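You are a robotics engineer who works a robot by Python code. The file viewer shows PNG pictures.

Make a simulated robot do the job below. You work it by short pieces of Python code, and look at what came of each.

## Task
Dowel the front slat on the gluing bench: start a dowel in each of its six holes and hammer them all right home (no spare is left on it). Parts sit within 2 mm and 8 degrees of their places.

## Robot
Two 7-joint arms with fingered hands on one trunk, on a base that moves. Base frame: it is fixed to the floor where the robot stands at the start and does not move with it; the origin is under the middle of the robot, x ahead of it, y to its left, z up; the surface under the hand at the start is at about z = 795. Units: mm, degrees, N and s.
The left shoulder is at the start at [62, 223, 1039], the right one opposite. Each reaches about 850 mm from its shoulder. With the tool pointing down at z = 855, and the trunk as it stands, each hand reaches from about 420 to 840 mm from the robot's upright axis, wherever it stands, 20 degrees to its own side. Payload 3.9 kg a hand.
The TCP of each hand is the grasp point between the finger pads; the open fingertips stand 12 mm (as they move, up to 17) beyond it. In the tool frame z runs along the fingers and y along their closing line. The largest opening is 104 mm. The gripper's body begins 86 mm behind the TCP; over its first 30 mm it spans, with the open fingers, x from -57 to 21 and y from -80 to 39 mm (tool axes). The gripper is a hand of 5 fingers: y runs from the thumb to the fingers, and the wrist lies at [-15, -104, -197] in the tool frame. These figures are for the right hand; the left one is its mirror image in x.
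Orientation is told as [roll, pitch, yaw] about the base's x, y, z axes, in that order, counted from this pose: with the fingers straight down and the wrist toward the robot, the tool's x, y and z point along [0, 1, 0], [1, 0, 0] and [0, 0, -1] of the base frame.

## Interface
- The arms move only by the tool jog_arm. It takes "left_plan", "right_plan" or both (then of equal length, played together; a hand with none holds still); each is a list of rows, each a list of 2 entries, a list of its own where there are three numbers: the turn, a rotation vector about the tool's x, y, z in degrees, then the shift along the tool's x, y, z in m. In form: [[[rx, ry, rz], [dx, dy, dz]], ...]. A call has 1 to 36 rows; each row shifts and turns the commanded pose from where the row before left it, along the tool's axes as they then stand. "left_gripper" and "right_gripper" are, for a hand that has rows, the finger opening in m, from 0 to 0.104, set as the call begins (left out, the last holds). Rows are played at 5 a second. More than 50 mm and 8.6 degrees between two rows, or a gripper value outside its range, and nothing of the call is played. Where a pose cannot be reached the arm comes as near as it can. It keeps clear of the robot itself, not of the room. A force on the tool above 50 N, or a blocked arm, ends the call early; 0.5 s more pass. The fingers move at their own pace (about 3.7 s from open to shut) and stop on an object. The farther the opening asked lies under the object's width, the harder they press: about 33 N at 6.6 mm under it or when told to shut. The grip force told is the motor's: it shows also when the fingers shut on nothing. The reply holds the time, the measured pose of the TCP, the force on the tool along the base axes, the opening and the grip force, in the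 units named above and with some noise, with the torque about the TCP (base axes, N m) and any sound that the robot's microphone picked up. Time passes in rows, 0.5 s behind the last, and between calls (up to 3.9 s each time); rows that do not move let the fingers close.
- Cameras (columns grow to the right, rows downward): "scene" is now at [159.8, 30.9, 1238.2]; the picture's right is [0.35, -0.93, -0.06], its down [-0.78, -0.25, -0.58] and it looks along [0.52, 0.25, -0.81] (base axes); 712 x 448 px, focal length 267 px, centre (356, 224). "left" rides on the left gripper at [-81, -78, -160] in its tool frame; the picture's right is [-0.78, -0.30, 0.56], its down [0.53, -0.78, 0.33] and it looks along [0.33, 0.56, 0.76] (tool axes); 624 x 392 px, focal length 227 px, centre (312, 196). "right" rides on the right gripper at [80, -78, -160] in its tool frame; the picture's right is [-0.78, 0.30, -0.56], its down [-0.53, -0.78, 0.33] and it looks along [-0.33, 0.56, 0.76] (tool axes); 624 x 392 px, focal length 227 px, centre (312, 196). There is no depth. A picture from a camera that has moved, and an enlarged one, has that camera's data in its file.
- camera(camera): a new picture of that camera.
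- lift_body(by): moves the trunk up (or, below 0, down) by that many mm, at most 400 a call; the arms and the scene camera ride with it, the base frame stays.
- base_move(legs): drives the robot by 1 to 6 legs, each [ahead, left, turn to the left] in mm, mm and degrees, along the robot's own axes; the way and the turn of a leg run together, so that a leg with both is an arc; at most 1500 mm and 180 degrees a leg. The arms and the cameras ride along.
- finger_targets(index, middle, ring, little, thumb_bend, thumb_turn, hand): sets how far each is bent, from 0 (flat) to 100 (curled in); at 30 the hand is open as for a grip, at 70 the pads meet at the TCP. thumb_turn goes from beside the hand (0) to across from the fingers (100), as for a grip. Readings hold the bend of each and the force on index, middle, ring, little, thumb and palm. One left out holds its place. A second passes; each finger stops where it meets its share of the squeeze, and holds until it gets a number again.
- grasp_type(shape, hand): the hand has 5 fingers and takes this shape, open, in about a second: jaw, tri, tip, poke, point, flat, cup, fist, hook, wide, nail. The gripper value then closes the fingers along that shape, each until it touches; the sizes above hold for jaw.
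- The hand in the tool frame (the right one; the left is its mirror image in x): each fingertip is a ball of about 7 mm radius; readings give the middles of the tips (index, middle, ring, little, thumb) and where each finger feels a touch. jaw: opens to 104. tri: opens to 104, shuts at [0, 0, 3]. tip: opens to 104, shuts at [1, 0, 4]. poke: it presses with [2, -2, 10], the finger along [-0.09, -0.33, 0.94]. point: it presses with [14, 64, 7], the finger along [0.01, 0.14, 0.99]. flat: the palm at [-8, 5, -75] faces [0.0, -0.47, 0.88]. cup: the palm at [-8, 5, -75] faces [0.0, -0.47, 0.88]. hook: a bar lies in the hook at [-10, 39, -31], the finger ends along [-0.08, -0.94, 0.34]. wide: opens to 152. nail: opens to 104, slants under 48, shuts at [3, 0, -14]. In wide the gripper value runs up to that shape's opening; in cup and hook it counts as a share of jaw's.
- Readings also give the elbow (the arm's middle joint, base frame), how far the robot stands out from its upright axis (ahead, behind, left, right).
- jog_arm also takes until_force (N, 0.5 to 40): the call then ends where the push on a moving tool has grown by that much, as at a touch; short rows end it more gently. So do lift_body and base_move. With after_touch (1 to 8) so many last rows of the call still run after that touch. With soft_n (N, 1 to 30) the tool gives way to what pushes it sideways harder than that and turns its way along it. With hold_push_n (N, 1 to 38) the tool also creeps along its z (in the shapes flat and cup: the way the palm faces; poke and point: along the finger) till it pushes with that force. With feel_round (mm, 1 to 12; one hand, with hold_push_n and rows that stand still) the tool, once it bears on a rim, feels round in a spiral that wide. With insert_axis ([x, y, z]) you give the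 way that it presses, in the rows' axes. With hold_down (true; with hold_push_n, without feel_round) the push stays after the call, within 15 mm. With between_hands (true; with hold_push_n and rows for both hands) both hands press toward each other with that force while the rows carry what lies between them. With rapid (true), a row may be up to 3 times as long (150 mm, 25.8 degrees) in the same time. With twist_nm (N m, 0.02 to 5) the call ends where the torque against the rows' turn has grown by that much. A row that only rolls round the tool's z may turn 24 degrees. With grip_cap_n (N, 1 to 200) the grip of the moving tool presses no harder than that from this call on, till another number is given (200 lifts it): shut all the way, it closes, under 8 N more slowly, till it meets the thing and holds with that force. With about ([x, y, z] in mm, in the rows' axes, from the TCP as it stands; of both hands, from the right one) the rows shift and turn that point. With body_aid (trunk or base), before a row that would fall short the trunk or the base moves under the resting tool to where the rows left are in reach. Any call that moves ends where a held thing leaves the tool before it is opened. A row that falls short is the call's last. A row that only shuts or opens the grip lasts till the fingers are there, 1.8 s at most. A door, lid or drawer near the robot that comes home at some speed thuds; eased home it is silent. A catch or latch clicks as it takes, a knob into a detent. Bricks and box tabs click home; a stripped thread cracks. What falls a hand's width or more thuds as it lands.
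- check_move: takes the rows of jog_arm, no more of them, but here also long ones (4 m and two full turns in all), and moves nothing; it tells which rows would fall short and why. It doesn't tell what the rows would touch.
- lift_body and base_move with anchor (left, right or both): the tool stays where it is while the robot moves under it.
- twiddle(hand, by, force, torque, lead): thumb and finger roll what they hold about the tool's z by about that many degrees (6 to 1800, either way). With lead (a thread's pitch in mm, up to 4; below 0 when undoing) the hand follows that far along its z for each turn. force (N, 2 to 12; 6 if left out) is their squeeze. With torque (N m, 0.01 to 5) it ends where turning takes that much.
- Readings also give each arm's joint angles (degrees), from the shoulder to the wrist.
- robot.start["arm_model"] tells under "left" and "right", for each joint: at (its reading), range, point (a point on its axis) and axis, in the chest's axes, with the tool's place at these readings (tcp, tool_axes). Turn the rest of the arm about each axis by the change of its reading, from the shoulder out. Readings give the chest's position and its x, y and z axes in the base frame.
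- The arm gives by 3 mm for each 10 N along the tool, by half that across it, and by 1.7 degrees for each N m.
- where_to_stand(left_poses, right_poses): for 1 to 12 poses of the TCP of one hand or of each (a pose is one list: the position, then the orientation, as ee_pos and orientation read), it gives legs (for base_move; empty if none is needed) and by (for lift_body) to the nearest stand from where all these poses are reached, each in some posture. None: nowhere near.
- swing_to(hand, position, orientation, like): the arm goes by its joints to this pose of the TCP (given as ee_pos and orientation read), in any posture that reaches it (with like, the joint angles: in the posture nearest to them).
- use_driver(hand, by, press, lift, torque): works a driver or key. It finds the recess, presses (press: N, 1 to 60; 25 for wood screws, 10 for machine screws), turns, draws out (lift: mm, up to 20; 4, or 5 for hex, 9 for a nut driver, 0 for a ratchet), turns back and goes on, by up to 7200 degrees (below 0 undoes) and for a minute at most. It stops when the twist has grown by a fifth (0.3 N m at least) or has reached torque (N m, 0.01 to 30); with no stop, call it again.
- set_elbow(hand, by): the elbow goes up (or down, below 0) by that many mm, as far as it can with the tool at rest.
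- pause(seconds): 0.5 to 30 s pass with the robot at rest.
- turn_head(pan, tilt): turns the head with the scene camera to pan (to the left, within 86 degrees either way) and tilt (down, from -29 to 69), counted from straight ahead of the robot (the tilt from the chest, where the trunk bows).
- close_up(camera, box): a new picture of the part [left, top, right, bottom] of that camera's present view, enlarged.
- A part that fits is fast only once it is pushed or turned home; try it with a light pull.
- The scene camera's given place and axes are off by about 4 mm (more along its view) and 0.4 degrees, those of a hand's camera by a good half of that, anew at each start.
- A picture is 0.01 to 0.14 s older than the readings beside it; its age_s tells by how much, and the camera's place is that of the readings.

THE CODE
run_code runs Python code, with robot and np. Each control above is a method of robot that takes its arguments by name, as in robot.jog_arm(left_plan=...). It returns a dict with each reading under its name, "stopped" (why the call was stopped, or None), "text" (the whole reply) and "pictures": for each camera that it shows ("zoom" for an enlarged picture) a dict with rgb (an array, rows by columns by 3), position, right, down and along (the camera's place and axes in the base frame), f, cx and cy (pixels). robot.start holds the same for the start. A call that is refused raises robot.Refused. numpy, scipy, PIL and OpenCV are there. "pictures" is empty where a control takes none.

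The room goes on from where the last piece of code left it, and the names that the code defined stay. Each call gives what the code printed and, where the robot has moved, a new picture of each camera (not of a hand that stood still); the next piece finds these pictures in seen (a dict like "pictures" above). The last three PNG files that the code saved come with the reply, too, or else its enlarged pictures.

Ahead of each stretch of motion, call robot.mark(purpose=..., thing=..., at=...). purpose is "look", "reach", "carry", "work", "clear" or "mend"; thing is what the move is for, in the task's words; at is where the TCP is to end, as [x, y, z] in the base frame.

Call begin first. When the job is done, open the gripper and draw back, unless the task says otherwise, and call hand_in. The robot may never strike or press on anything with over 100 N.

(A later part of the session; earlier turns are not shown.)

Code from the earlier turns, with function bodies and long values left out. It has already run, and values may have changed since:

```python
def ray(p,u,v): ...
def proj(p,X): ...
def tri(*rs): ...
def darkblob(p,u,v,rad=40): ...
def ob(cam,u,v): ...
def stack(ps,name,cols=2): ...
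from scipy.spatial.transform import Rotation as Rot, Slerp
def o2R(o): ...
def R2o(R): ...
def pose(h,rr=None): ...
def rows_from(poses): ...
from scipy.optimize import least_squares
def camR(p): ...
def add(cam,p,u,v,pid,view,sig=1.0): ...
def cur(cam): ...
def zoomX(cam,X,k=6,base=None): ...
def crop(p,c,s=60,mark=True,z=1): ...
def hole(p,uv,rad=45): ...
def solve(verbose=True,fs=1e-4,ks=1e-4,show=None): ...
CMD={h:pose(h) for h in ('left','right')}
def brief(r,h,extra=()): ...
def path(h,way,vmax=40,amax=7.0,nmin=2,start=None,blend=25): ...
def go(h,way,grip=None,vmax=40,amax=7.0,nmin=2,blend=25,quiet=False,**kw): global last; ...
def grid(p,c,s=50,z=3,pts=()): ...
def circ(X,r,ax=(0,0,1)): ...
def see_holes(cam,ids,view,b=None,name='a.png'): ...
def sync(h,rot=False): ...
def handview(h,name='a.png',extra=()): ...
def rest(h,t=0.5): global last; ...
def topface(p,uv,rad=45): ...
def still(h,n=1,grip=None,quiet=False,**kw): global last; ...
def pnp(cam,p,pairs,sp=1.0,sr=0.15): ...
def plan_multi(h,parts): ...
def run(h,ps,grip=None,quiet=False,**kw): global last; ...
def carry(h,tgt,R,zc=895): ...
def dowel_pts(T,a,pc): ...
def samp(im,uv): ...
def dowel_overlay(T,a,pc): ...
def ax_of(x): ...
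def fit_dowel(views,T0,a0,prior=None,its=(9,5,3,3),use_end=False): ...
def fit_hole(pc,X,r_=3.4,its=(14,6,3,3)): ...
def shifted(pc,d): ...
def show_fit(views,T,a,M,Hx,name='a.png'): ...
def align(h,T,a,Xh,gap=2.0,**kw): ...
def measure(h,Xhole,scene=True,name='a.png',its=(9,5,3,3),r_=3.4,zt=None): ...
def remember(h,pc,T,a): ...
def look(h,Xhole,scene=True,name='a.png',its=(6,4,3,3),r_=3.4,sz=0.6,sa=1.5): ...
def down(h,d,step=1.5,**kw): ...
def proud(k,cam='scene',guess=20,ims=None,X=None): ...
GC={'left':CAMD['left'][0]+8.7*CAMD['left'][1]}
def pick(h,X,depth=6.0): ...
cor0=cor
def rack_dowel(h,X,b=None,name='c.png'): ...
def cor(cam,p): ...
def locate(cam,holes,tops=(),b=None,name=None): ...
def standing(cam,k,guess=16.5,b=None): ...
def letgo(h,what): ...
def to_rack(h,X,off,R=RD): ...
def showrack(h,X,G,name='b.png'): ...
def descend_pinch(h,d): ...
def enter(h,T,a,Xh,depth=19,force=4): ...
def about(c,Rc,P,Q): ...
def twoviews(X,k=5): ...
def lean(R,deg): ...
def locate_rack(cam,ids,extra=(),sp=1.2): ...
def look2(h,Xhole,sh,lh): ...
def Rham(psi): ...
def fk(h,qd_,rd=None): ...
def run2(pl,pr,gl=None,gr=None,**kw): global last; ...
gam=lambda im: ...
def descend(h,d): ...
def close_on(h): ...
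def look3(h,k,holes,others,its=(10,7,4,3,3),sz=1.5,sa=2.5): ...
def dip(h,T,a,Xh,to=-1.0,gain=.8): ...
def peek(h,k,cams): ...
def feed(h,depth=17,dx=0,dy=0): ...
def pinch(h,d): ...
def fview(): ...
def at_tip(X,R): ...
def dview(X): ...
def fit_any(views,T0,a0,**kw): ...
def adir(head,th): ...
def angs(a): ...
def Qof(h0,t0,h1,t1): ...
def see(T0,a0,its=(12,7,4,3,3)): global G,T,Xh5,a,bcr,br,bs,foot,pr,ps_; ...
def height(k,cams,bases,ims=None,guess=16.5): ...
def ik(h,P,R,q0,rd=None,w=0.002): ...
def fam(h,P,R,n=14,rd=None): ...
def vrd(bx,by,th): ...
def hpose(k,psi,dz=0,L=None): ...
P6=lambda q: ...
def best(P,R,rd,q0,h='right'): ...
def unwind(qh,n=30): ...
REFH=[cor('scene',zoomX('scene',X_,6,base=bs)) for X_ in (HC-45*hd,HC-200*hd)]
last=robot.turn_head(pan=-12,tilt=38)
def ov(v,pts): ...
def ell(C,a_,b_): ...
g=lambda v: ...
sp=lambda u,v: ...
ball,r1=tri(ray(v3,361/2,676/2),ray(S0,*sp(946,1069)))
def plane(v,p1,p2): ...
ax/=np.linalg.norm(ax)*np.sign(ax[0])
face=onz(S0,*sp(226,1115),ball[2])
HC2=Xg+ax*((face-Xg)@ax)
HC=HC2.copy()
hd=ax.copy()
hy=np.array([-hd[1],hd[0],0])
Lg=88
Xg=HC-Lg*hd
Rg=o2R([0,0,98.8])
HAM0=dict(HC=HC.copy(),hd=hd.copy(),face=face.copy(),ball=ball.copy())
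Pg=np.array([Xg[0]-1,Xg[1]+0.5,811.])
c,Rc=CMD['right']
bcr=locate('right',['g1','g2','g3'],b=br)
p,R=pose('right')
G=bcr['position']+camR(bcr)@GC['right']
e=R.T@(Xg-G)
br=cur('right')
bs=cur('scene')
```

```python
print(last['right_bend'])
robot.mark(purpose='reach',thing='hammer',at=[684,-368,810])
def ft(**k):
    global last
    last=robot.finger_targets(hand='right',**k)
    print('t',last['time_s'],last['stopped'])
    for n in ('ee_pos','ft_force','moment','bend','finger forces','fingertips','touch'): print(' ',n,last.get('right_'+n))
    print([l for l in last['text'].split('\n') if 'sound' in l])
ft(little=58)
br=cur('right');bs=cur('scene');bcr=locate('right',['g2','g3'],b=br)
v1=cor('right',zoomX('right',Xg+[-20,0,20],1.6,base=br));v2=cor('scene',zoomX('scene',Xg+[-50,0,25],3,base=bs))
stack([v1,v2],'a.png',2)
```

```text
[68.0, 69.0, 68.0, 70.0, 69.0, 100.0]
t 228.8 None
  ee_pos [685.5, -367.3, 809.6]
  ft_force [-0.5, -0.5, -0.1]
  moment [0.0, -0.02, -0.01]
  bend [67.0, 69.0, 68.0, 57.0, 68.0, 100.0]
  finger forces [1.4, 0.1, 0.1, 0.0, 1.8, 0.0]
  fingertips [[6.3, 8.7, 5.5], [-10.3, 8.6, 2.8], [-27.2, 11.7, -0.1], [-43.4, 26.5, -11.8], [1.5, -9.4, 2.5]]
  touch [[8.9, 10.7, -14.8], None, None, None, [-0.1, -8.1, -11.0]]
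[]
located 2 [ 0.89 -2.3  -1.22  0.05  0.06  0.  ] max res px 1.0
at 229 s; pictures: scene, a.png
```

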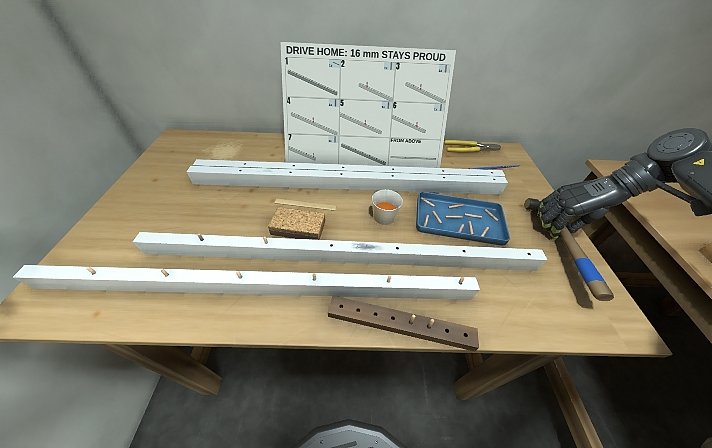

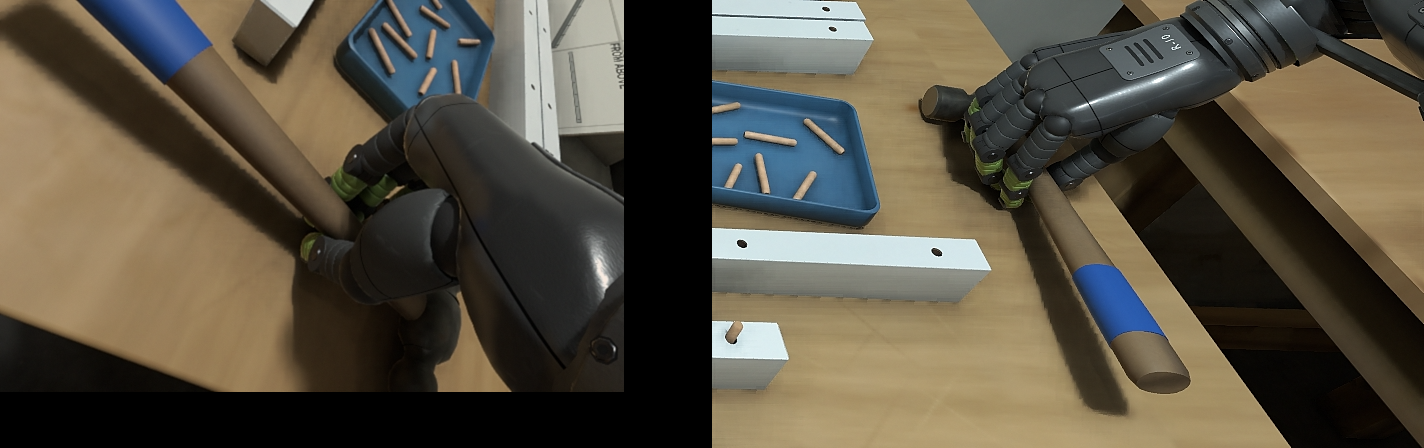

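```python
c,Rc=CMD['right'];RG0=Rc.copy();piv=c+Rc@[4,1,-17]
def rolled(phi,yaw,dz):
    Q=(Rot.from_euler('z',yaw,degrees=True)*Rot.from_rotvec(RG0[:,0]*phi,degrees=True)).as_matrix()
    return piv+Q@(c-piv)+[0,0,dz],Q@RG0
print(rolled(40,-10,3)[1][:,1])
ps=[rolled(40*s,-10*s,min(3,20*s)) for s in (0,.08,.24,.42,.6,.78,.92,1)]
for q in ps: print([round(float((q[0]+q[1]@v)[2]),1) for v in ([6,9,15],[-10,14,13],[-27,24,4],[-10,32,-6],[-43,33,-3],[-10,50,-30])])
ck=robot.check_move(right_plan=rows_from(ps))['text'];print(ck)
assert ck.startswith('every') and rolled(40,-10,3)[1][2,1]<0
run('right',ps,until_force=5)
def views(X=None,k1=1.6,k2=4):
    global br,bs,bcr,v1,v2
    p,R=pose('right');X=p+R@[-20,5,-25] if X is None else X
    br=cur('right');bs=cur('scene')
    v1=cor('right',zoomX('right',p+R@[25,5,-25],k1,base=br));v2=cor('scene',zoomX('scene',X,k2,base=bs))
    stack([v1,v2],'a.png',2)
views()
```

```text
[ 0.02  0.77 -0.64]
[793.8, 795.8, 804.8, 814.8, 811.8, 838.8]
[795.0, 796.7, 805.1, 814.7, 811.6, 837.6]
[795.9, 797.1, 804.3, 812.8, 809.7, 833.4]
[795.9, 796.3, 802.0, 809.3, 806.1, 827.1]
[796.3, 796.1, 800.3, 806.1, 803.0, 820.7]
[797.3, 796.4, 798.9, 803.3, 800.2, 814.5]
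[798.4, 797.0, 798.2, 801.4, 798.4, 809.9]
[799.1, 797.5, 797.9, 800.4, 797.5, 807.3]
every row is in reach
right fingertips at the last pose, as now bent (base frame): [[679.0, -376.0, 806.0], [696.0, -375.0, 808.0], [713.0, -372.0, 809.0], [728.0, -353.0, 809.0], [683.0, -388.0, 820.0]]
t 231.3 stopped: None
ee_pos [685.4, -378.8, 816.0] | orientation [0.0, 39.8, 88.9] | ft_force [0.7, 0.0, -3.8] | moment [-0.06, 0.05, 0.03] | gripper_width 3.8 | finger_force 1.9 | finger forces [0.9, 0.0, 1.8, 0.1, 1.0, 0.1] | fingertips [[6.3, 8.7, 5.5], [-10.3, 8.6, 2.8], [-28.5, 13.3, -0.1], [-43.4, 26.5, -11.8], [0.1, -9.3, 3.8]] | joint angles [99.2, 74.4, -89.4, 79.1, -92.8, 90.7, 117.8]
  + right_touch : [[6.6, 10.6, -13.2], None, [-29.4, 11.3, -5.1], None, [1.6, -6.4, -6.2]]
  + right joints allow a turn about the tool's z of : [40.0, -120.0]
at 231 s; pictures: scene, right, a.png
```

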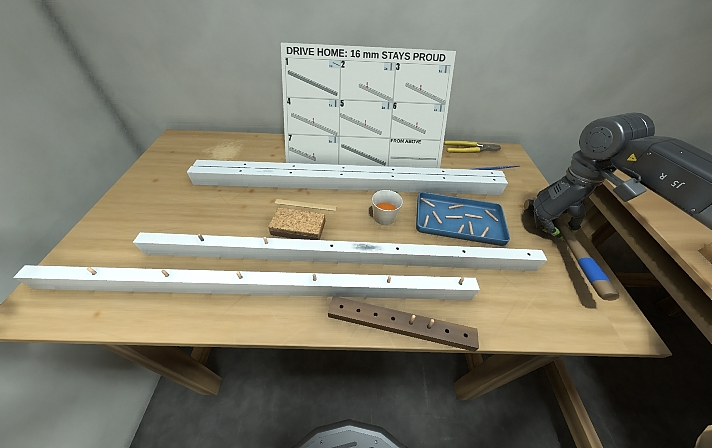

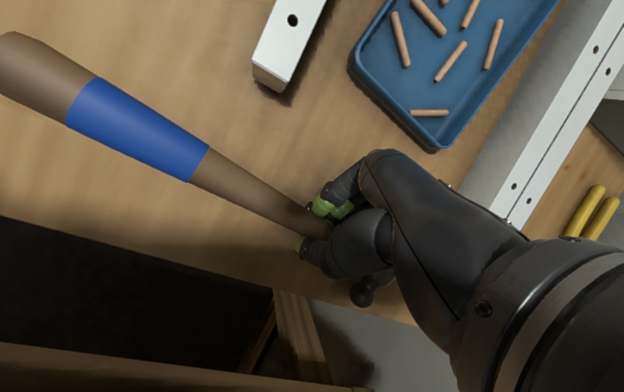

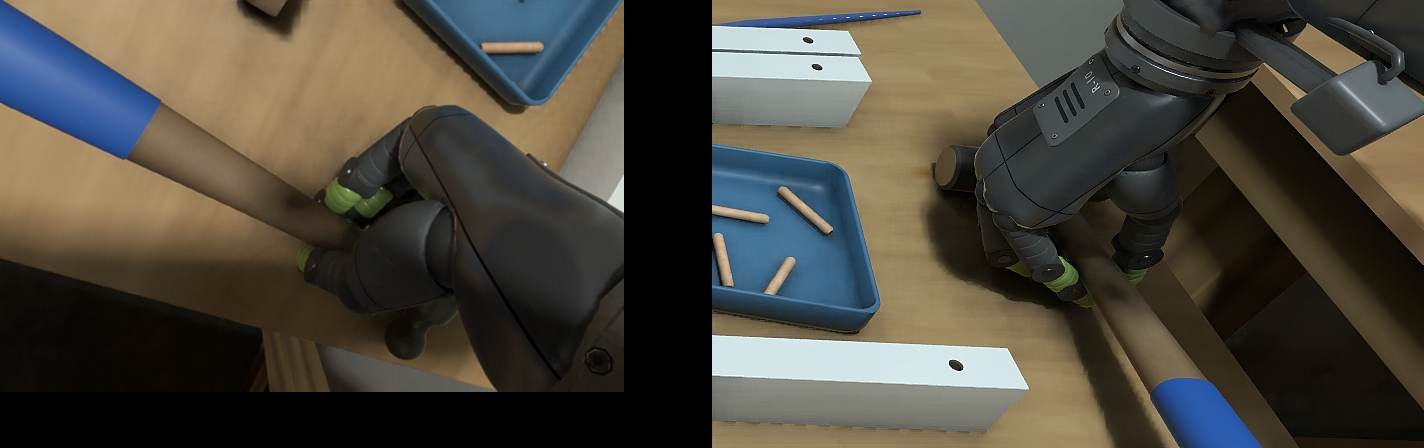

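```python
ft(index=72,middle=72,ring=73,little=66)
t=last['right_touch']
if all(q is None or q[2]<-5 for q in t[:3]):
    ft(thumb_bend=57,index=78,middle=78,ring=77)
views()
```

```text
t 232.4 None
  ee_pos [684.5, -378.6, 815.4]
  ft_force [-0.1, 0.5, -2.2]
  moment [0.01, 0.09, 0.0]
  bend [71.0, 72.0, 73.0, 66.0, 69.0, 100.0]
  finger forces [0.0, 0.0, 2.5, 0.1, 0.1, 0.1]
  fingertips [[6.0, 5.4, 2.6], [-11.6, 2.6, 1.2], [-25.6, 0.0, -6.1], [-41.8, 14.7, -13.3], [0.4, -7.1, 2.0]]
  touch [None, None, [-27.5, 2.4, -11.7], None, None]
[]
t 233.7 None
  ee_pos [684.8, -378.6, 815.3]
  ft_force [-0.9, 0.0, -1.6]
  moment [-0.06, 0.02, 0.04]
  bend [78.0, 78.0, 73.0, 65.0, 58.0, 100.0]
  finger forces [0.9, 0.0, 0.4, 0.8, 0.0, 0.0]
  fingertips [[4.7, -9.6, -10.6], [-9.9, -8.0, -12.3], [-26.0, 3.1, -6.3], [-42.0, 16.6, -11.7], [-2.1, -26.3, 2.7]]
  touch [[8.4, 11.2, -31.1], None, [-28.7, 7.0, -15.0], [-43.1, 10.5, -14.0], None]
[]
at 234 s; pictures: scene, a.png
```

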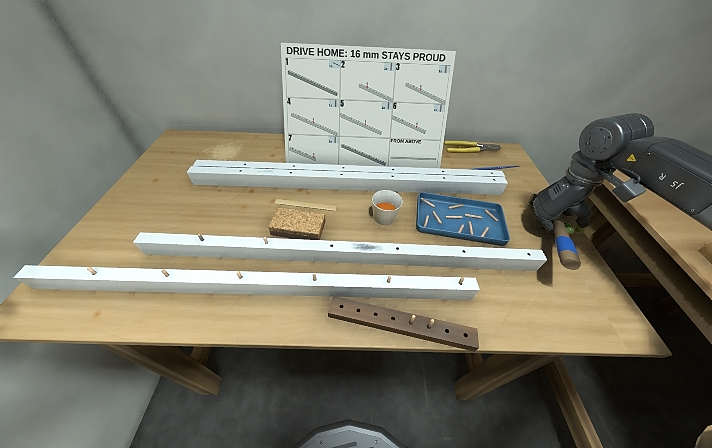

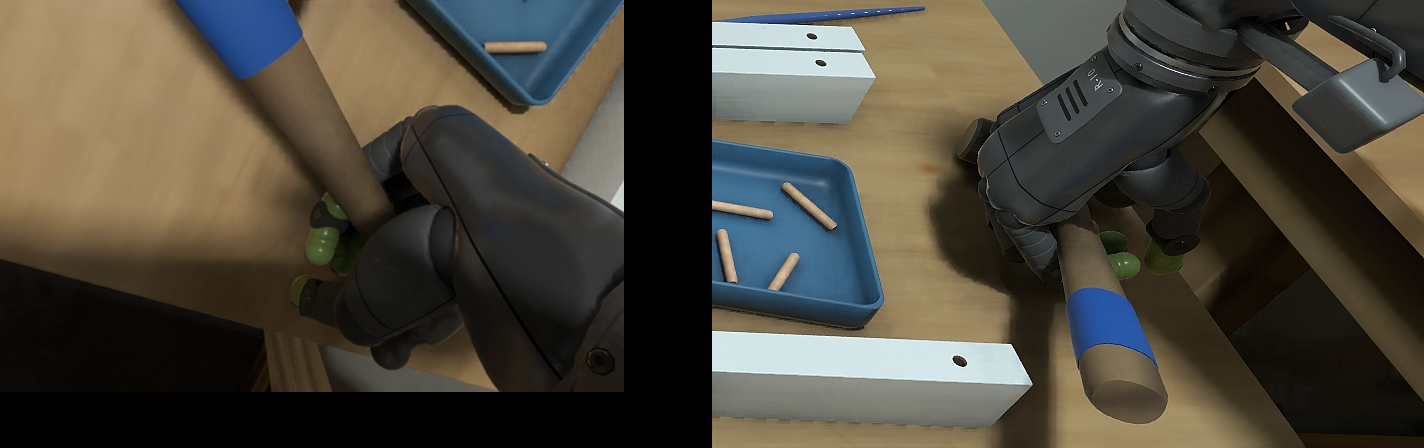

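```python
ft(index=82,middle=84,ring=84)
views()
```

```text
t 234.7 None
  ee_pos [684.5, -378.9, 815.5]
  ft_force [-0.2, 0.5, -1.7]
  moment [-0.02, 0.05, -0.02]
  bend [82.0, 84.0, 84.0, 66.0, 58.0, 100.0]
  finger forces [0.0, 0.1, 1.7, 0.1, 0.0, 0.0]
  fingertips [[4.9, -14.0, -19.5], [-10.1, -12.9, -25.8], [-21.8, -20.1, -28.2], [-43.3, 15.6, -12.3], [-2.1, -26.3, 2.7]]
  touch [None, None, [-29.2, -3.9, -30.1], None, None]
[]
at 235 s; pictures: scene, right, a.png
```

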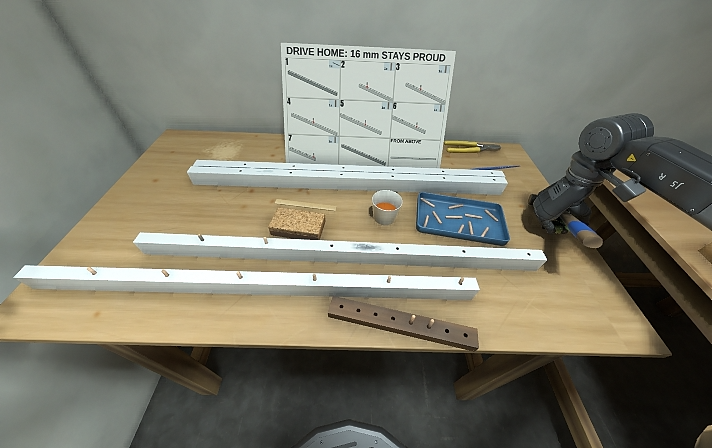

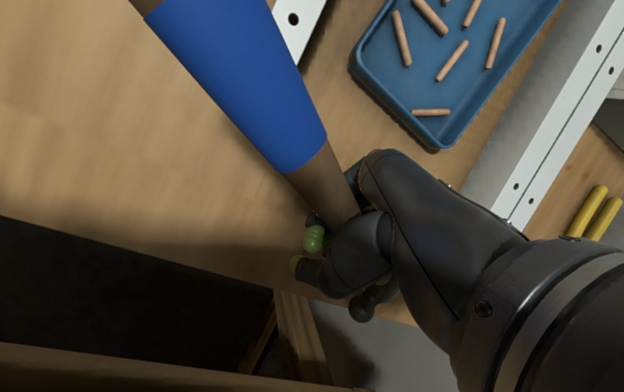

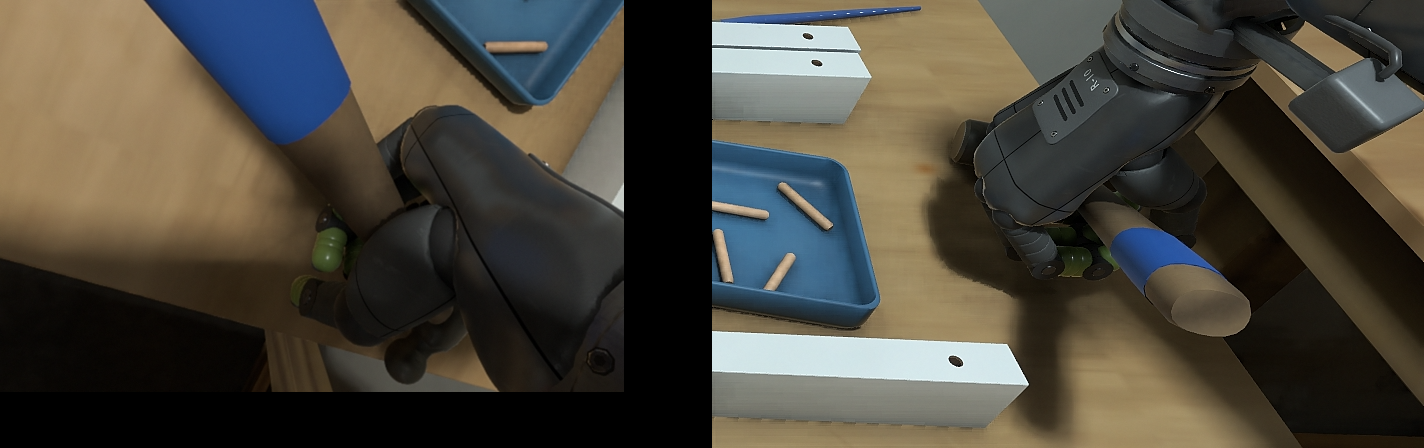

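```python
def s_of(v,uv):
    X_,r=tri(ray(v,*uv),(HAM0['HC'],HAM0['hd']));return round(float((HAM0['HC']-X_)@HAM0['hd']),1),r
print([s_of(REFH[1],uv) for uv in ((325.5,183.5),(418,303.5),(470,371))])
S1,S2,S3=[s_of(REFH[1],uv)[0] for uv in ((325.5,183.5),(418,303.5),(470,371))]
HM=dict(t1=np.array([-S1,0,0]),t2=np.array([-S2,0,0]),butt=np.array([-S3,0,0]),ball=np.array([0,-35.,0]),face=np.array([0,50.3,0]),head=np.zeros(3))
def fit_ham(obs,H0,R0,lines=()):
    def res(x):
        R_=R0@Rot.from_rotvec(x[3:]).as_matrix();r=[]
        for v,k,uv in obs:
            X_=x[:3]+R_@HM[k];r+=list((proj(v,X_)-uv)*((X_-v['position'])@v['along'])/v['f'])
        for v,uv in lines:
            o,d=ray(v,*uv);n=np.cross(d,R_[:,0]);r.append((x[:3]-o)@n/np.linalg.norm(n))
        return np.array(r+list(x[3:]*.3))
    s=least_squares(res,np.r_[H0,0,0,0]);print('res',s.fun[:-3].round(1))
    return s.x[:3],R0@Rot.from_rotvec(s.x[3:]).as_matrix()
def ham_pts(H,R_):
    t=np.linspace(0,2*np.pi,40)[:,None]
    e=lambda s,a_,b_:H-s*R_[:,0]+a_*np.cos(t)*R_[:,1]+b_*np.sin(t)*R_[:,2]
    return [H,H+R_@HM['ball'],circ(H+R_@HM['face'],12.1,R_[:,1]),e(S1,14,11),e(S2,15.5,12),e(S3,13,10),e(88,10.5,10),e(18,10,9)]
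RH0=np.stack([hd,hy/np.linalg.norm(hy),np.cross(hd,hy/np.linalg.norm(hy))],1)
H,RH_=fit_ham([(v1,'ball',(403,362)),(v1,'t1',(312,118)),(v2,'butt',(1209-712,312)),(v2,'t2',(1183-712,279)),(v2,'face',(959-712,141))],HC,RH0)
p,R=pose('right');print(H,RH_.T,'\ntool',R.T@(H-p),(R.T@RH_).T)
for s in (20,40,60,80,100,120): print(s,R.T@(H-s*RH_[:,0]-p))
stack([ov(v,ham_pts(H,RH_)) for v in (v1,v2)],'a.png',2)
```

```text
[(183.9, [np.float64(0.7), np.float64(0.7)]), (239.7, [np.float64(0.7), np.float64(0.7)]), (268.1, [np.float64(0.7), np.float64(0.7)])]
res [-0.2  0.4 -0.9 -0.  -0.4 -2.3  0.2  2.  -0.6 -0.4]
[ 782.68 -383.09  812.9 ] [[ 0.85 -0.27 -0.44]
 [ 0.25  0.96 -0.11]
 [ 0.46 -0.02  0.89]] 
tool [-98.24  -0.23   3.41] [[-0.86  0.09  0.5 ]
 [-0.23  0.81 -0.54]
 [-0.45 -0.58 -0.68]]
20 [-81.04  -1.97  -6.66]
40 [-63.85  -3.7  -16.72]
60 [-46.65  -5.44 -26.79]
80 [-29.45  -7.17 -36.85]
100 [-12.26  -8.91 -46.91]
120 [  4.94 -10.65 -56.98]
at 235 s; pictures: a.png
```

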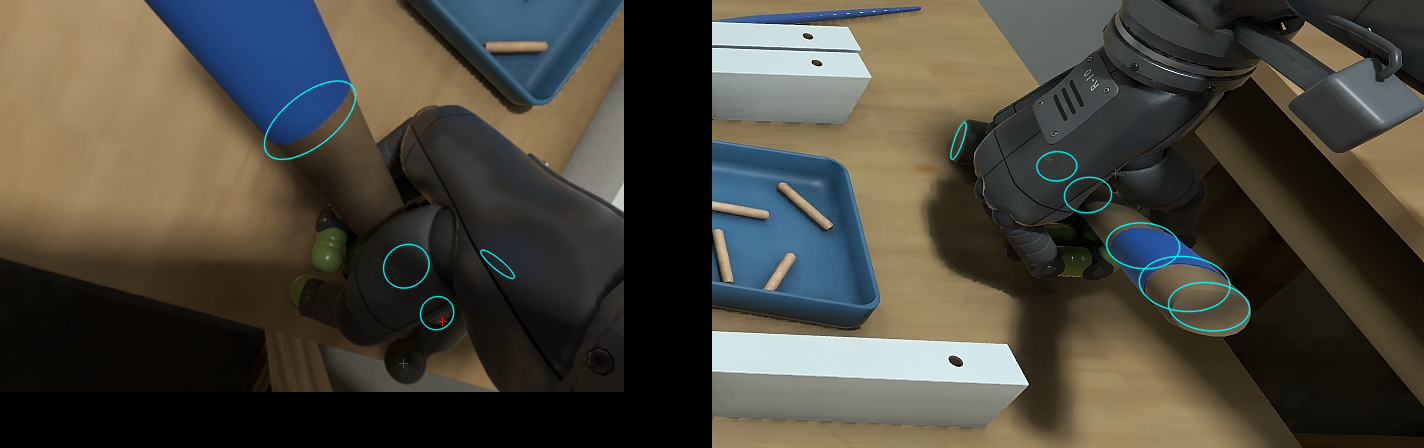

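```python
ft(ring=91)
views()
```

```text
t 235.6 None
  ee_pos [684.3, -378.8, 815.7]
  ft_force [-1.2, -0.1, -1.8]
  moment [-0.06, 0.02, 0.02]
  bend [82.0, 84.0, 86.0, 66.0, 58.0, 100.0]
  finger forces [0.0, 0.0, 1.7, 0.0, 0.1, 0.1]
  fingertips [[4.9, -14.0, -19.5], [-10.1, -12.9, -25.8], [-23.9, -22.1, -32.0], [-43.3, 15.6, -12.3], [-2.1, -26.3, 2.7]]
  touch [None, None, [-29.7, -4.6, -33.1], None, None]
[]
at 236 s; pictures: scene, a.png
```

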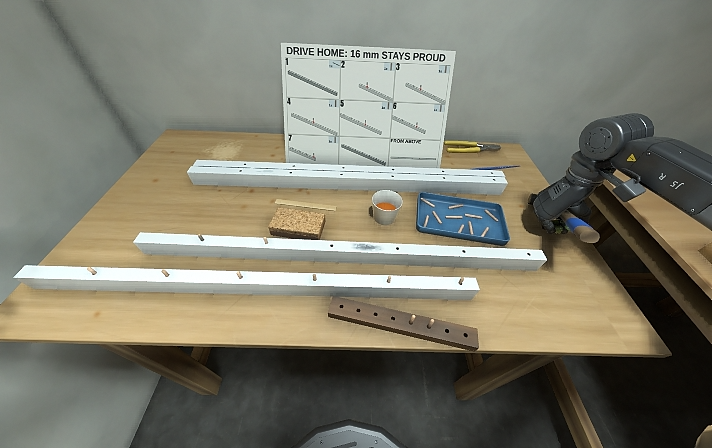

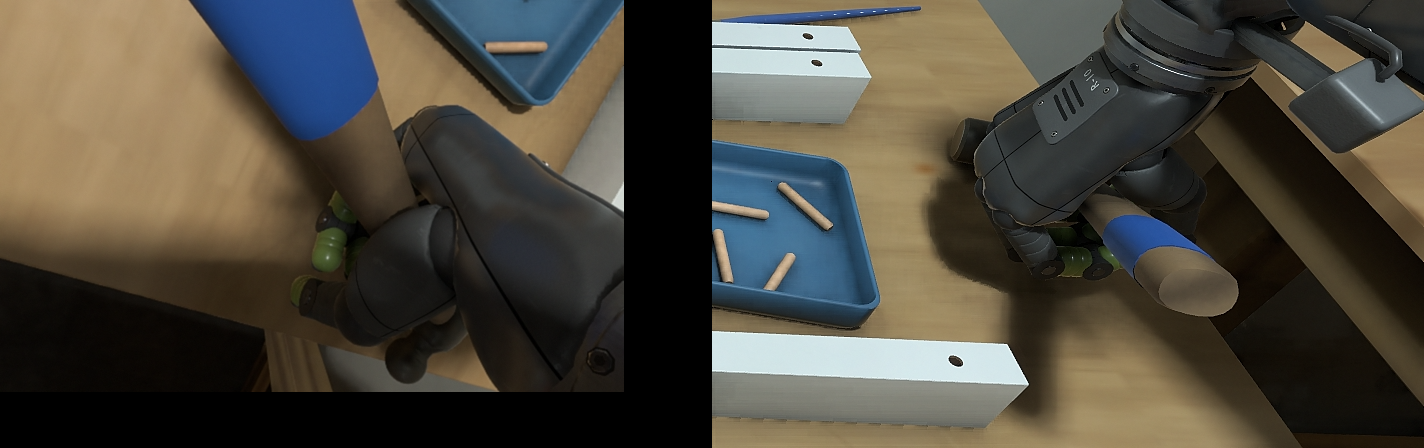

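```python
H,RH_=fit_ham([(v1,'ball',(406,361)),(v1,'t1',(335,110)),(v2,'butt',(1197-712,291)),(v2,'t2',(1172-712,260)),(v2,'face',(957-712,140))],H,RH_)
p,R=pose('right');u=R.T@RH_[:,0];print(u,R.T@(H-p))
c,Rc=CMD['right'];piv=c+Rc@[-31,-5,-38]
ut=np.array([-0.975,-0.15,0.16]);ut/=np.linalg.norm(ut)
rv=Rot.align_vectors([Rc@u],[Rc@ut])[0].as_rotvec();print(np.degrees(rv))
ps=[about(c,Rc,piv,Rot.from_rotvec(rv*s).as_matrix()) for s in (0,.1,.3,.52,.74,.92,1)]
for q in ps: print([round(float((q[0]+q[1]@v)[2]),1) for v in ([-47,22,-3],[-50,36,-20],[-54,46,-42],[-58,35,-70])])
ck=robot.check_move(right_plan=rows_from(ps))['text'];print(ck,best(*ps[-1],None,last['right_joint angles']))
assert ck.startswith('every')
run('right',ps,until_force=4);print(last['right_bend'])
views()
```

```text
res [-0.6  0.7 -0.3 -0.2 -0.4 -2.3  0.5  2.4 -0.9 -0.4]
[-0.84  0.09  0.53] [-98.23   0.45   1.4 ]
[ 6.05 25.19 -4.91]
[804.6, 808.6, 819.0, 847.5]
[803.9, 808.0, 818.4, 846.8]
[802.8, 807.0, 817.4, 845.4]
[802.1, 806.2, 816.4, 843.7]
[801.8, 805.9, 815.7, 842.0]
[801.8, 805.9, 815.3, 840.5]
[802.0, 805.9, 815.2, 839.9]
every row is in reach
right fingertips at the last pose, as now bent (base frame): [[677.0, -374.0, 855.0], [693.0, -371.0, 853.0], [710.0, -376.0, 857.0], [713.0, -358.0, 814.0], [677.0, -397.0, 842.0]] (array([ 98.  ,  58.13, -88.97,  45.17, -81.98, 112.75, 105.98]), np.float64(0.004160335601215473))
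t 237.5 stopped: None
ee_pos [670.6, -374.1, 830.6] | orientation [30.3, 31.7, 101.9] | ft_force [-0.7, -1.0, -1.2] | moment [-0.07, 0.0, -0.01] | gripper_width 10.8 | finger_force 1.1 | finger forces [0.6, 0.0, 1.5, 0.0, 0.1, 0.0] | fingertips [[2.9, -13.9, -19.7], [-10.1, -12.9, -25.8], [-25.4, -21.2, -37.2], [-43.3, 15.6, -12.3], [-2.1, -26.3, 2.7]] | joint angles [98.4, 58.4, -89.9, 45.7, -81.5, 112.4, 106.2]
  + right_touch : [[11.7, 18.5, -53.1], None, [-27.2, 0.9, -36.9], None, None]
  + right joints allow a turn about the tool's z of : [60.0, -10.0]
[82.0, 84.0, 88.0, 66.0, 58.0, 100.0]
at 237 s; pictures: scene, right, a.png
```

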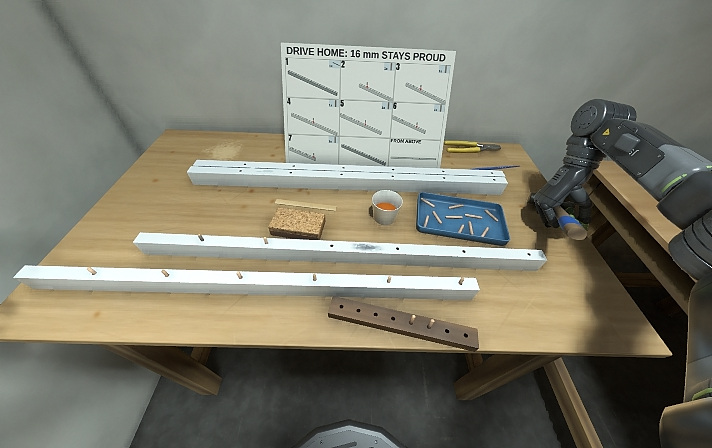

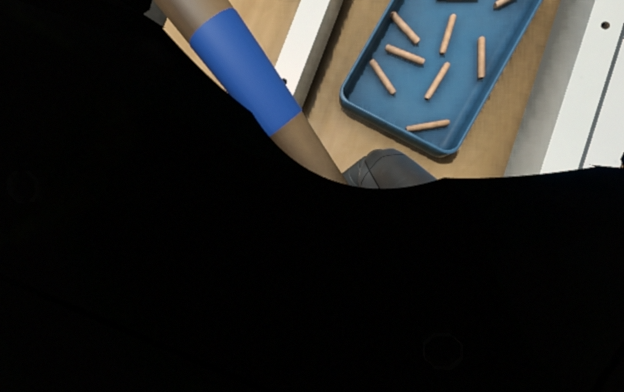

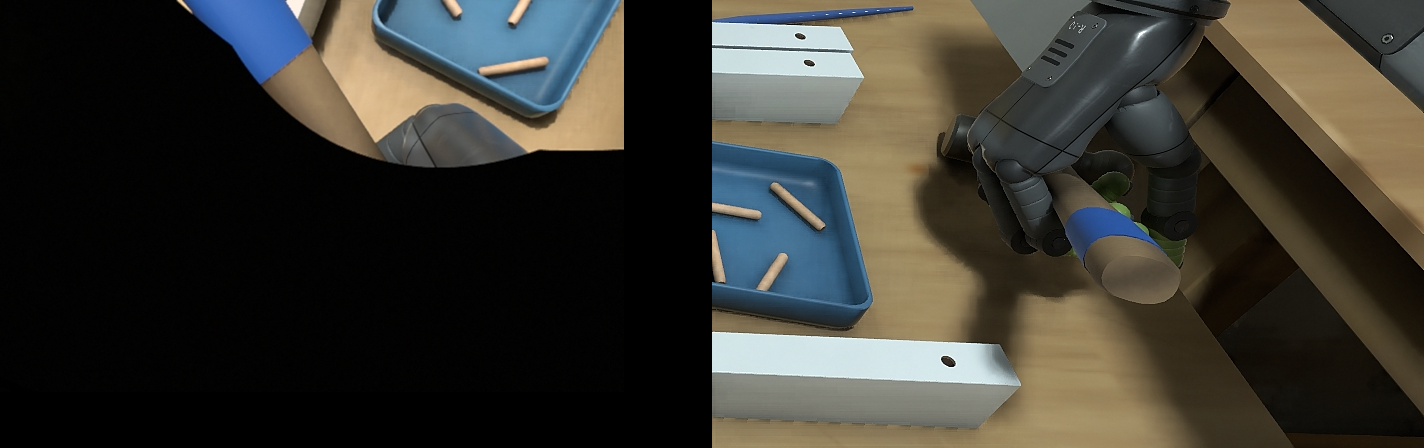

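```python
ft(index=92,middle=91,little=84)
views()
```

```text
t 238.7 None
  ee_pos [672.7, -374.1, 830.8]
  ft_force [-0.1, 0.1, -1.4]
  moment [-0.05, 0.1, -0.05]
  bend [86.0, 91.0, 90.0, 79.0, 48.0, 100.0]
  finger forces [0.4, 0.0, 0.0, 0.0, 0.1, 0.0]
  fingertips [[3.9, -18.4, -28.3], [-9.9, -13.2, -41.6], [-26.1, -21.6, -42.7], [-36.7, -8.2, -25.2], [-2.1, -26.3, 2.7]]
  touch [[11.1, 15.9, -57.4], None, None, None, None]
[]
at 239 s; pictures: scene, right, a.png
```

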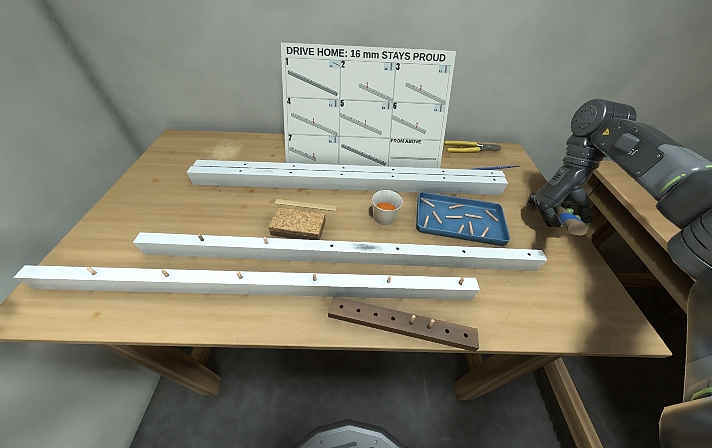

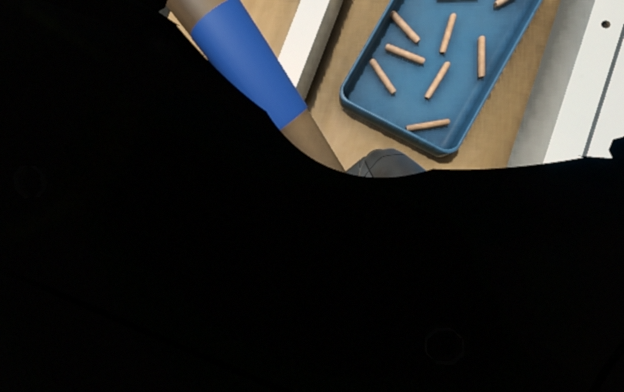

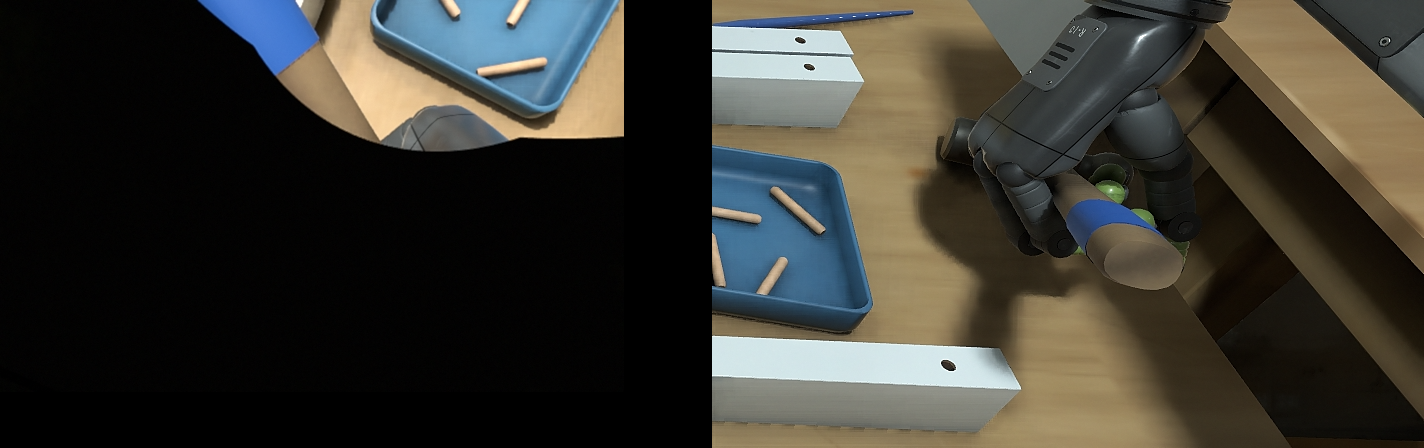

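```python
H,RH_=fit_ham([(v2,'butt',(1141-712,265)),(v2,'t2',(1123-712,245)),(v2,'face',(947-712,139))],H,RH_,lines=[(v1,(294,52))])
p,R=pose('right');print(H,RH_.T,R.T@(H-p),R.T@RH_[:,0])
c,Rc=CMD['right'];piv=c+Rc@[-20,1,-50];uh=Rc@np.array([-0.965,-0.07,0.25]);uh/=np.linalg.norm(uh)
print('tilt',np.degrees(np.arcsin(-uh[2])))
side=np.cross([0,0,1],uh);side/=np.linalg.norm(side);hp=piv+uh*92
ps=[]
for s in (0,.07,.2,.35,.5,.65,.8,.93,1):
    q=about(c,Rc,piv,Rot.from_rotvec(uh*45*s,degrees=True).as_matrix())
    ps.append(about(*q,hp,Rot.from_rotvec(-side*8*s,degrees=True).as_matrix()))
print(R2o(ps[-1][1]),ps[-1][1]@np.array([-0.965,-0.07,0.25]))
for q in ps: print([round(float((q[0]+q[1]@v)[2]),1) for v in ([-42,-12,-16],[-46,14,-15],[-50,38,-36],[-28,0,-18],[-10,15,-12],[0,-28,12])])
ck=robot.check_move(right_plan=rows_from(ps))['text'];print(ck,best(*ps[-1],None,last['right_joint angles']))
```

```text
res [-0.7 -0.   0.8  0.  -0.1 -0.   0. ]
[ 788.12 -376.93  830.03] [[ 0.84 -0.35 -0.42]
 [ 0.18  0.9  -0.4 ]
 [ 0.52  0.26  0.82]] [-104.39  -22.37  -43.96] [-0.96 -0.22  0.16]
tilt 34.29516576503252
[11.61 -3.68 73.41] [ 0.85 -0.3  -0.44]
[831.4, 815.4, 816.7, 832.7, 828.2, 837.2]
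[829.7, 814.5, 817.2, 831.1, 826.5, 833.4]
[826.4, 812.9, 818.3, 828.2, 823.7, 826.3]
[822.8, 811.5, 820.0, 825.1, 820.8, 818.3]
[819.4, 810.4, 822.0, 822.3, 818.3, 810.8]
[816.2, 809.7, 824.4, 819.8, 816.4, 803.7]
[813.2, 809.4, 827.0, 817.6, 815.0, 797.3]
[810.8, 809.4, 829.4, 815.9, 814.2, 792.2]
[809.6, 809.5, 830.8, 815.2, 813.9, 789.7]
every row is in reach
right fingertips at the last pose, as now bent (base frame): [[672.0, -354.0, 830.0], [689.0, -355.0, 840.0], [701.0, -368.0, 838.0], [712.0, -355.0, 820.0], [670.0, -360.0, 798.0]] (array([ 88.33,  79.95, -85.56,  63.96, -46.19,  78.8 , 108.61]), np.float64(0.0032595440453526765))
at 239 s; pictures: scene
```

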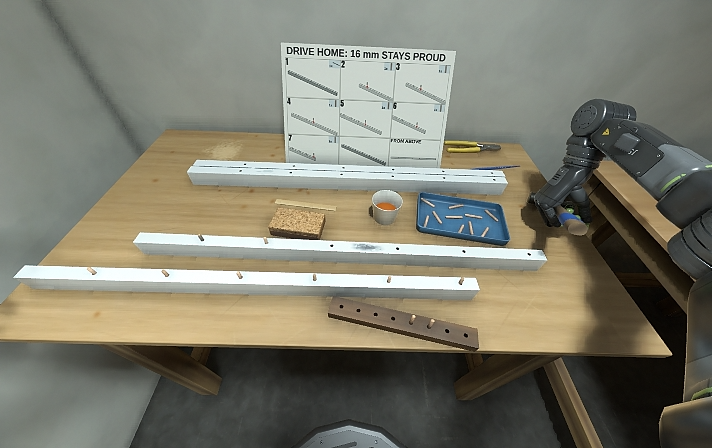

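```python
ps=[]
for s in (0,.07,.22,.39,.56,.74,.92,1):
    q=about(c,Rc,piv,Rot.from_rotvec(uh*38*s,degrees=True).as_matrix())
    ps.append(about(*q,hp,Rot.from_rotvec(-side*3*s,degrees=True).as_matrix()))
for q in ps[-2:]: print([round(float((q[0]+q[1]@v)[2]),1) for v in ([-42,-12,-16],[-46,14,-15],[-50,38,-36],[-28,0,-18],[-10,15,-12],[0,-28,12],[0,-42,12])])
run('right',ps,until_force=5);print(last['right_bend'])
views()
```

```text
[817.6, 813.3, 830.2, 822.7, 821.3, 804.9, 806.0]
[816.7, 813.6, 831.6, 822.3, 821.3, 802.8, 803.3]
t 240.9 stopped: None
ee_pos [673.9, -340.3, 813.0] | orientation [17.4, 2.2, 77.0] | ft_force [-0.7, -0.2, -2.4] | moment [0.02, 0.05, 0.01] | gripper_width 24.8 | finger_force 0.6 | finger forces [0.0, 0.0, 0.0, 1.4, 0.0, 0.1] | fingertips [[5.3, -20.4, -37.1], [-9.9, -13.2, -41.6], [-26.1, -21.6, -42.7], [-36.4, -13.9, -37.0], [-2.1, -26.3, 2.7]] | joint angles [86.6, 73.9, -78.1, 56.0, -54.3, 91.2, 112.2]
  + right_touch : [None, None, None, [-44.0, 2.4, -41.3], None]
  + right joints allow a turn about the tool's z of : [40.0, -30.0]
[90.0, 91.0, 90.0, 84.0, 45.0, 100.0]
at 241 s; pictures: scene, right, a.png
```

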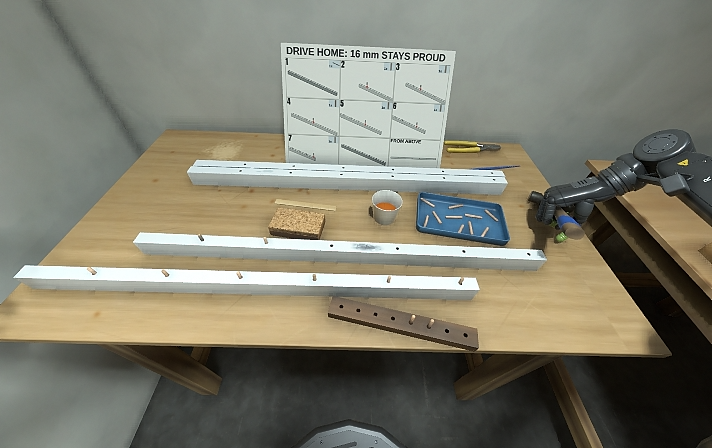

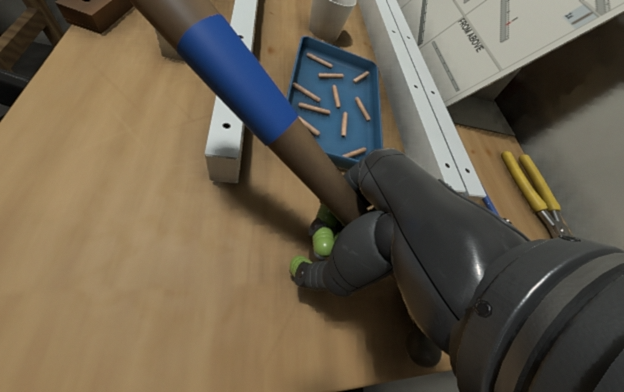

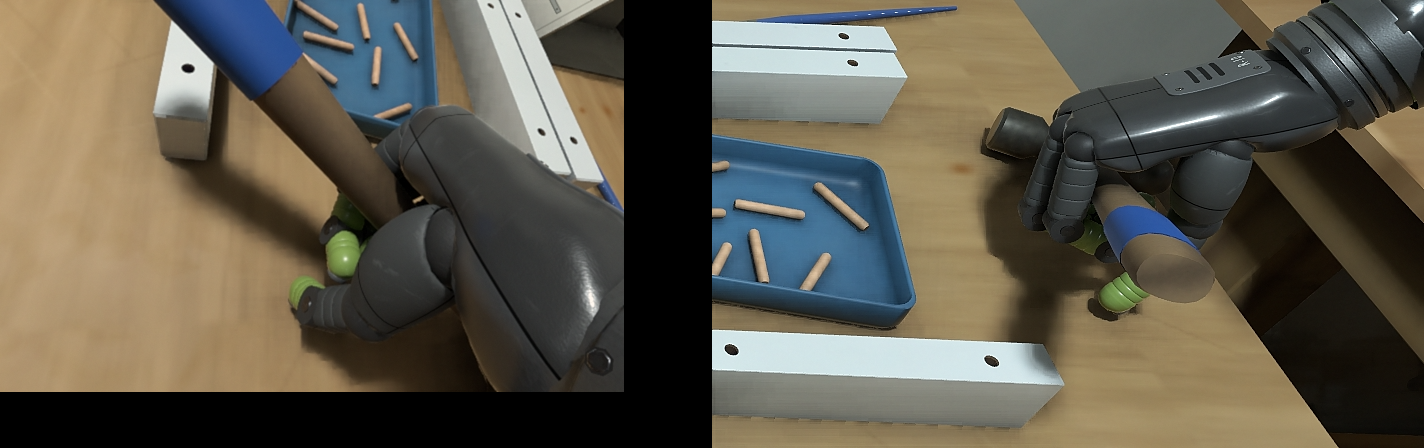

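```python
bcr=locate('right',['g3'],b=br);v1=cor('right',zoomX('right',pose('right')[0]+pose('right')[1]@[25,5,-25],1.6,base=br)) if False else v1
vb=cor0('right',br)
H,RH_=fit_ham([(vb,'ball',(424,348)),(v1,'t1',(279,77)),(vb,'t2',(199,31)),(v2,'butt',(1174-712,276)),(v2,'t2',(1160-712,254)),(v2,'face',(996-712,130))],H,RH_)
p,R=pose('right');print(H,RH_.T,'\ntool',R.T@(H-p),(R.T@RH_).T)
for s in (20,40,60,80,100,120,140): print(s,R.T@(H-s*RH_[:,0]-p))
stack([ov(v,ham_pts(H,RH_)) for v in (vb,v2)],'a.png',2)
```

```text
located 1 [ 0.66 -0.89 -0.95 -0.11  0.03 -0.03] max res px 0.2
res [-0.4  1.4 -0.1 -0.6  0.4 -0.2  0.1 -0.5  0.1  1.2 -1.2 -0.6]
[ 783.   -381.    814.85] [[ 0.82 -0.36 -0.45]
 [ 0.37  0.93 -0.07]
 [ 0.44 -0.11  0.89]] 
tool [-109.8   -15.17  -35.74] [[-0.98 -0.15  0.17]
 [-0.15  0.99 -0.02]
 [-0.16 -0.04 -0.99]]
20 [-90.3  -12.26 -39.08]
40 [-70.79  -9.34 -42.42]
60 [-51.29  -6.43 -45.77]
80 [-31.79  -3.52 -49.11]
100 [-12.29  -0.6  -52.46]
120 [  7.21   2.31 -55.8 ]
140 [ 26.72   5.22 -59.15]
at 241 s; pictures: a.png
```

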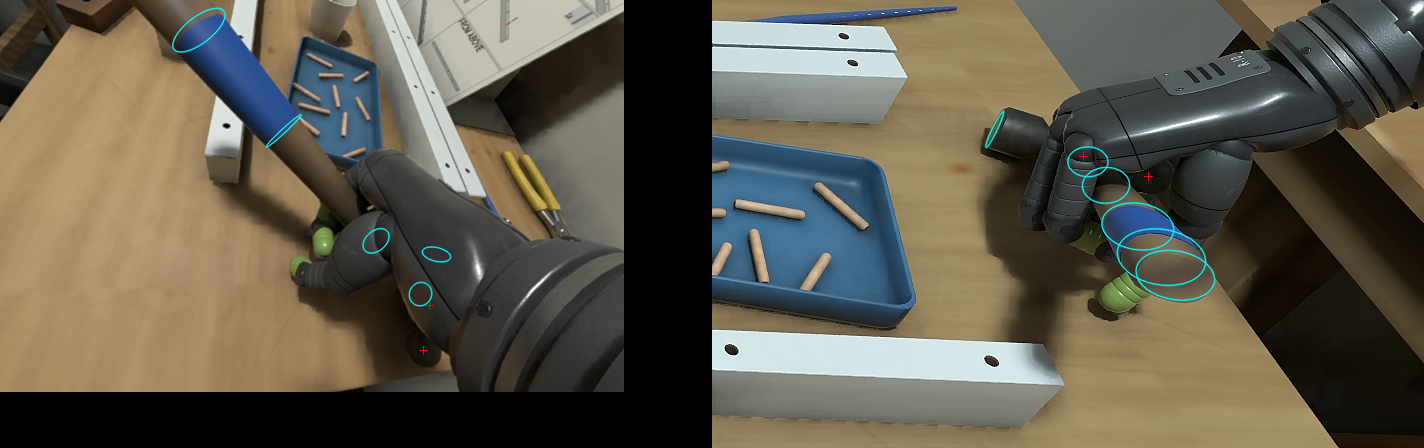

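```python
ft(index=100,middle=100,ring=100,little=100)
def st():
    for n in ('ee_pos','mean force','moment','bend','finger forces','fingertips','touch'): print(' ',n,last.get('right_'+n))
last=robot.pause(seconds=1.5);st()
views()
```

```text
t 243.2 None
  ee_pos [674.3, -340.6, 812.5]
  ft_force [0.0, -0.7, -0.3]
  moment [0.08, 0.16, -0.01]
  bend [100.0, 100.0, 100.0, 89.0, 47.0, 100.0]
  finger forces [13.0, 2.2, 10.5, 7.6, 0.0, 3.4]
  fingertips [[5.8, -4.2, -58.0], [-7.7, -8.1, -56.8], [-23.3, -10.1, -62.9], [-31.9, -18.4, -44.4], [-8.1, -25.1, 2.1]]
  touch [[10.9, 19.9, -68.0], [-10.3, -3.8, -58.7], [-24.7, -6.1, -58.3], [-45.2, 9.6, -54.7], None]
[]
  ee_pos [674.3, -340.5, 812.4]
  mean force [-0.34, -0.23, -0.09]
  moment [0.06, 0.13, 0.02]
  bend [99.0, 99.0, 100.0, 88.0, 45.0, 100.0]
  finger forces [3.9, 3.6, 8.0, 7.6, 0.1, 1.9]
  fingertips [[6.7, -5.0, -57.4], [-10.3, -8.3, -57.6], [-23.4, -11.0, -62.1], [-32.6, -18.4, -44.8], [-15.7, -22.9, 0.8]]
  touch [[11.5, 19.5, -66.4], [-11.4, -2.8, -59.4], [-25.4, -6.1, -58.0], [-45.2, 8.0, -53.4], None]
at 245 s; pictures: scene, right, a.png
```

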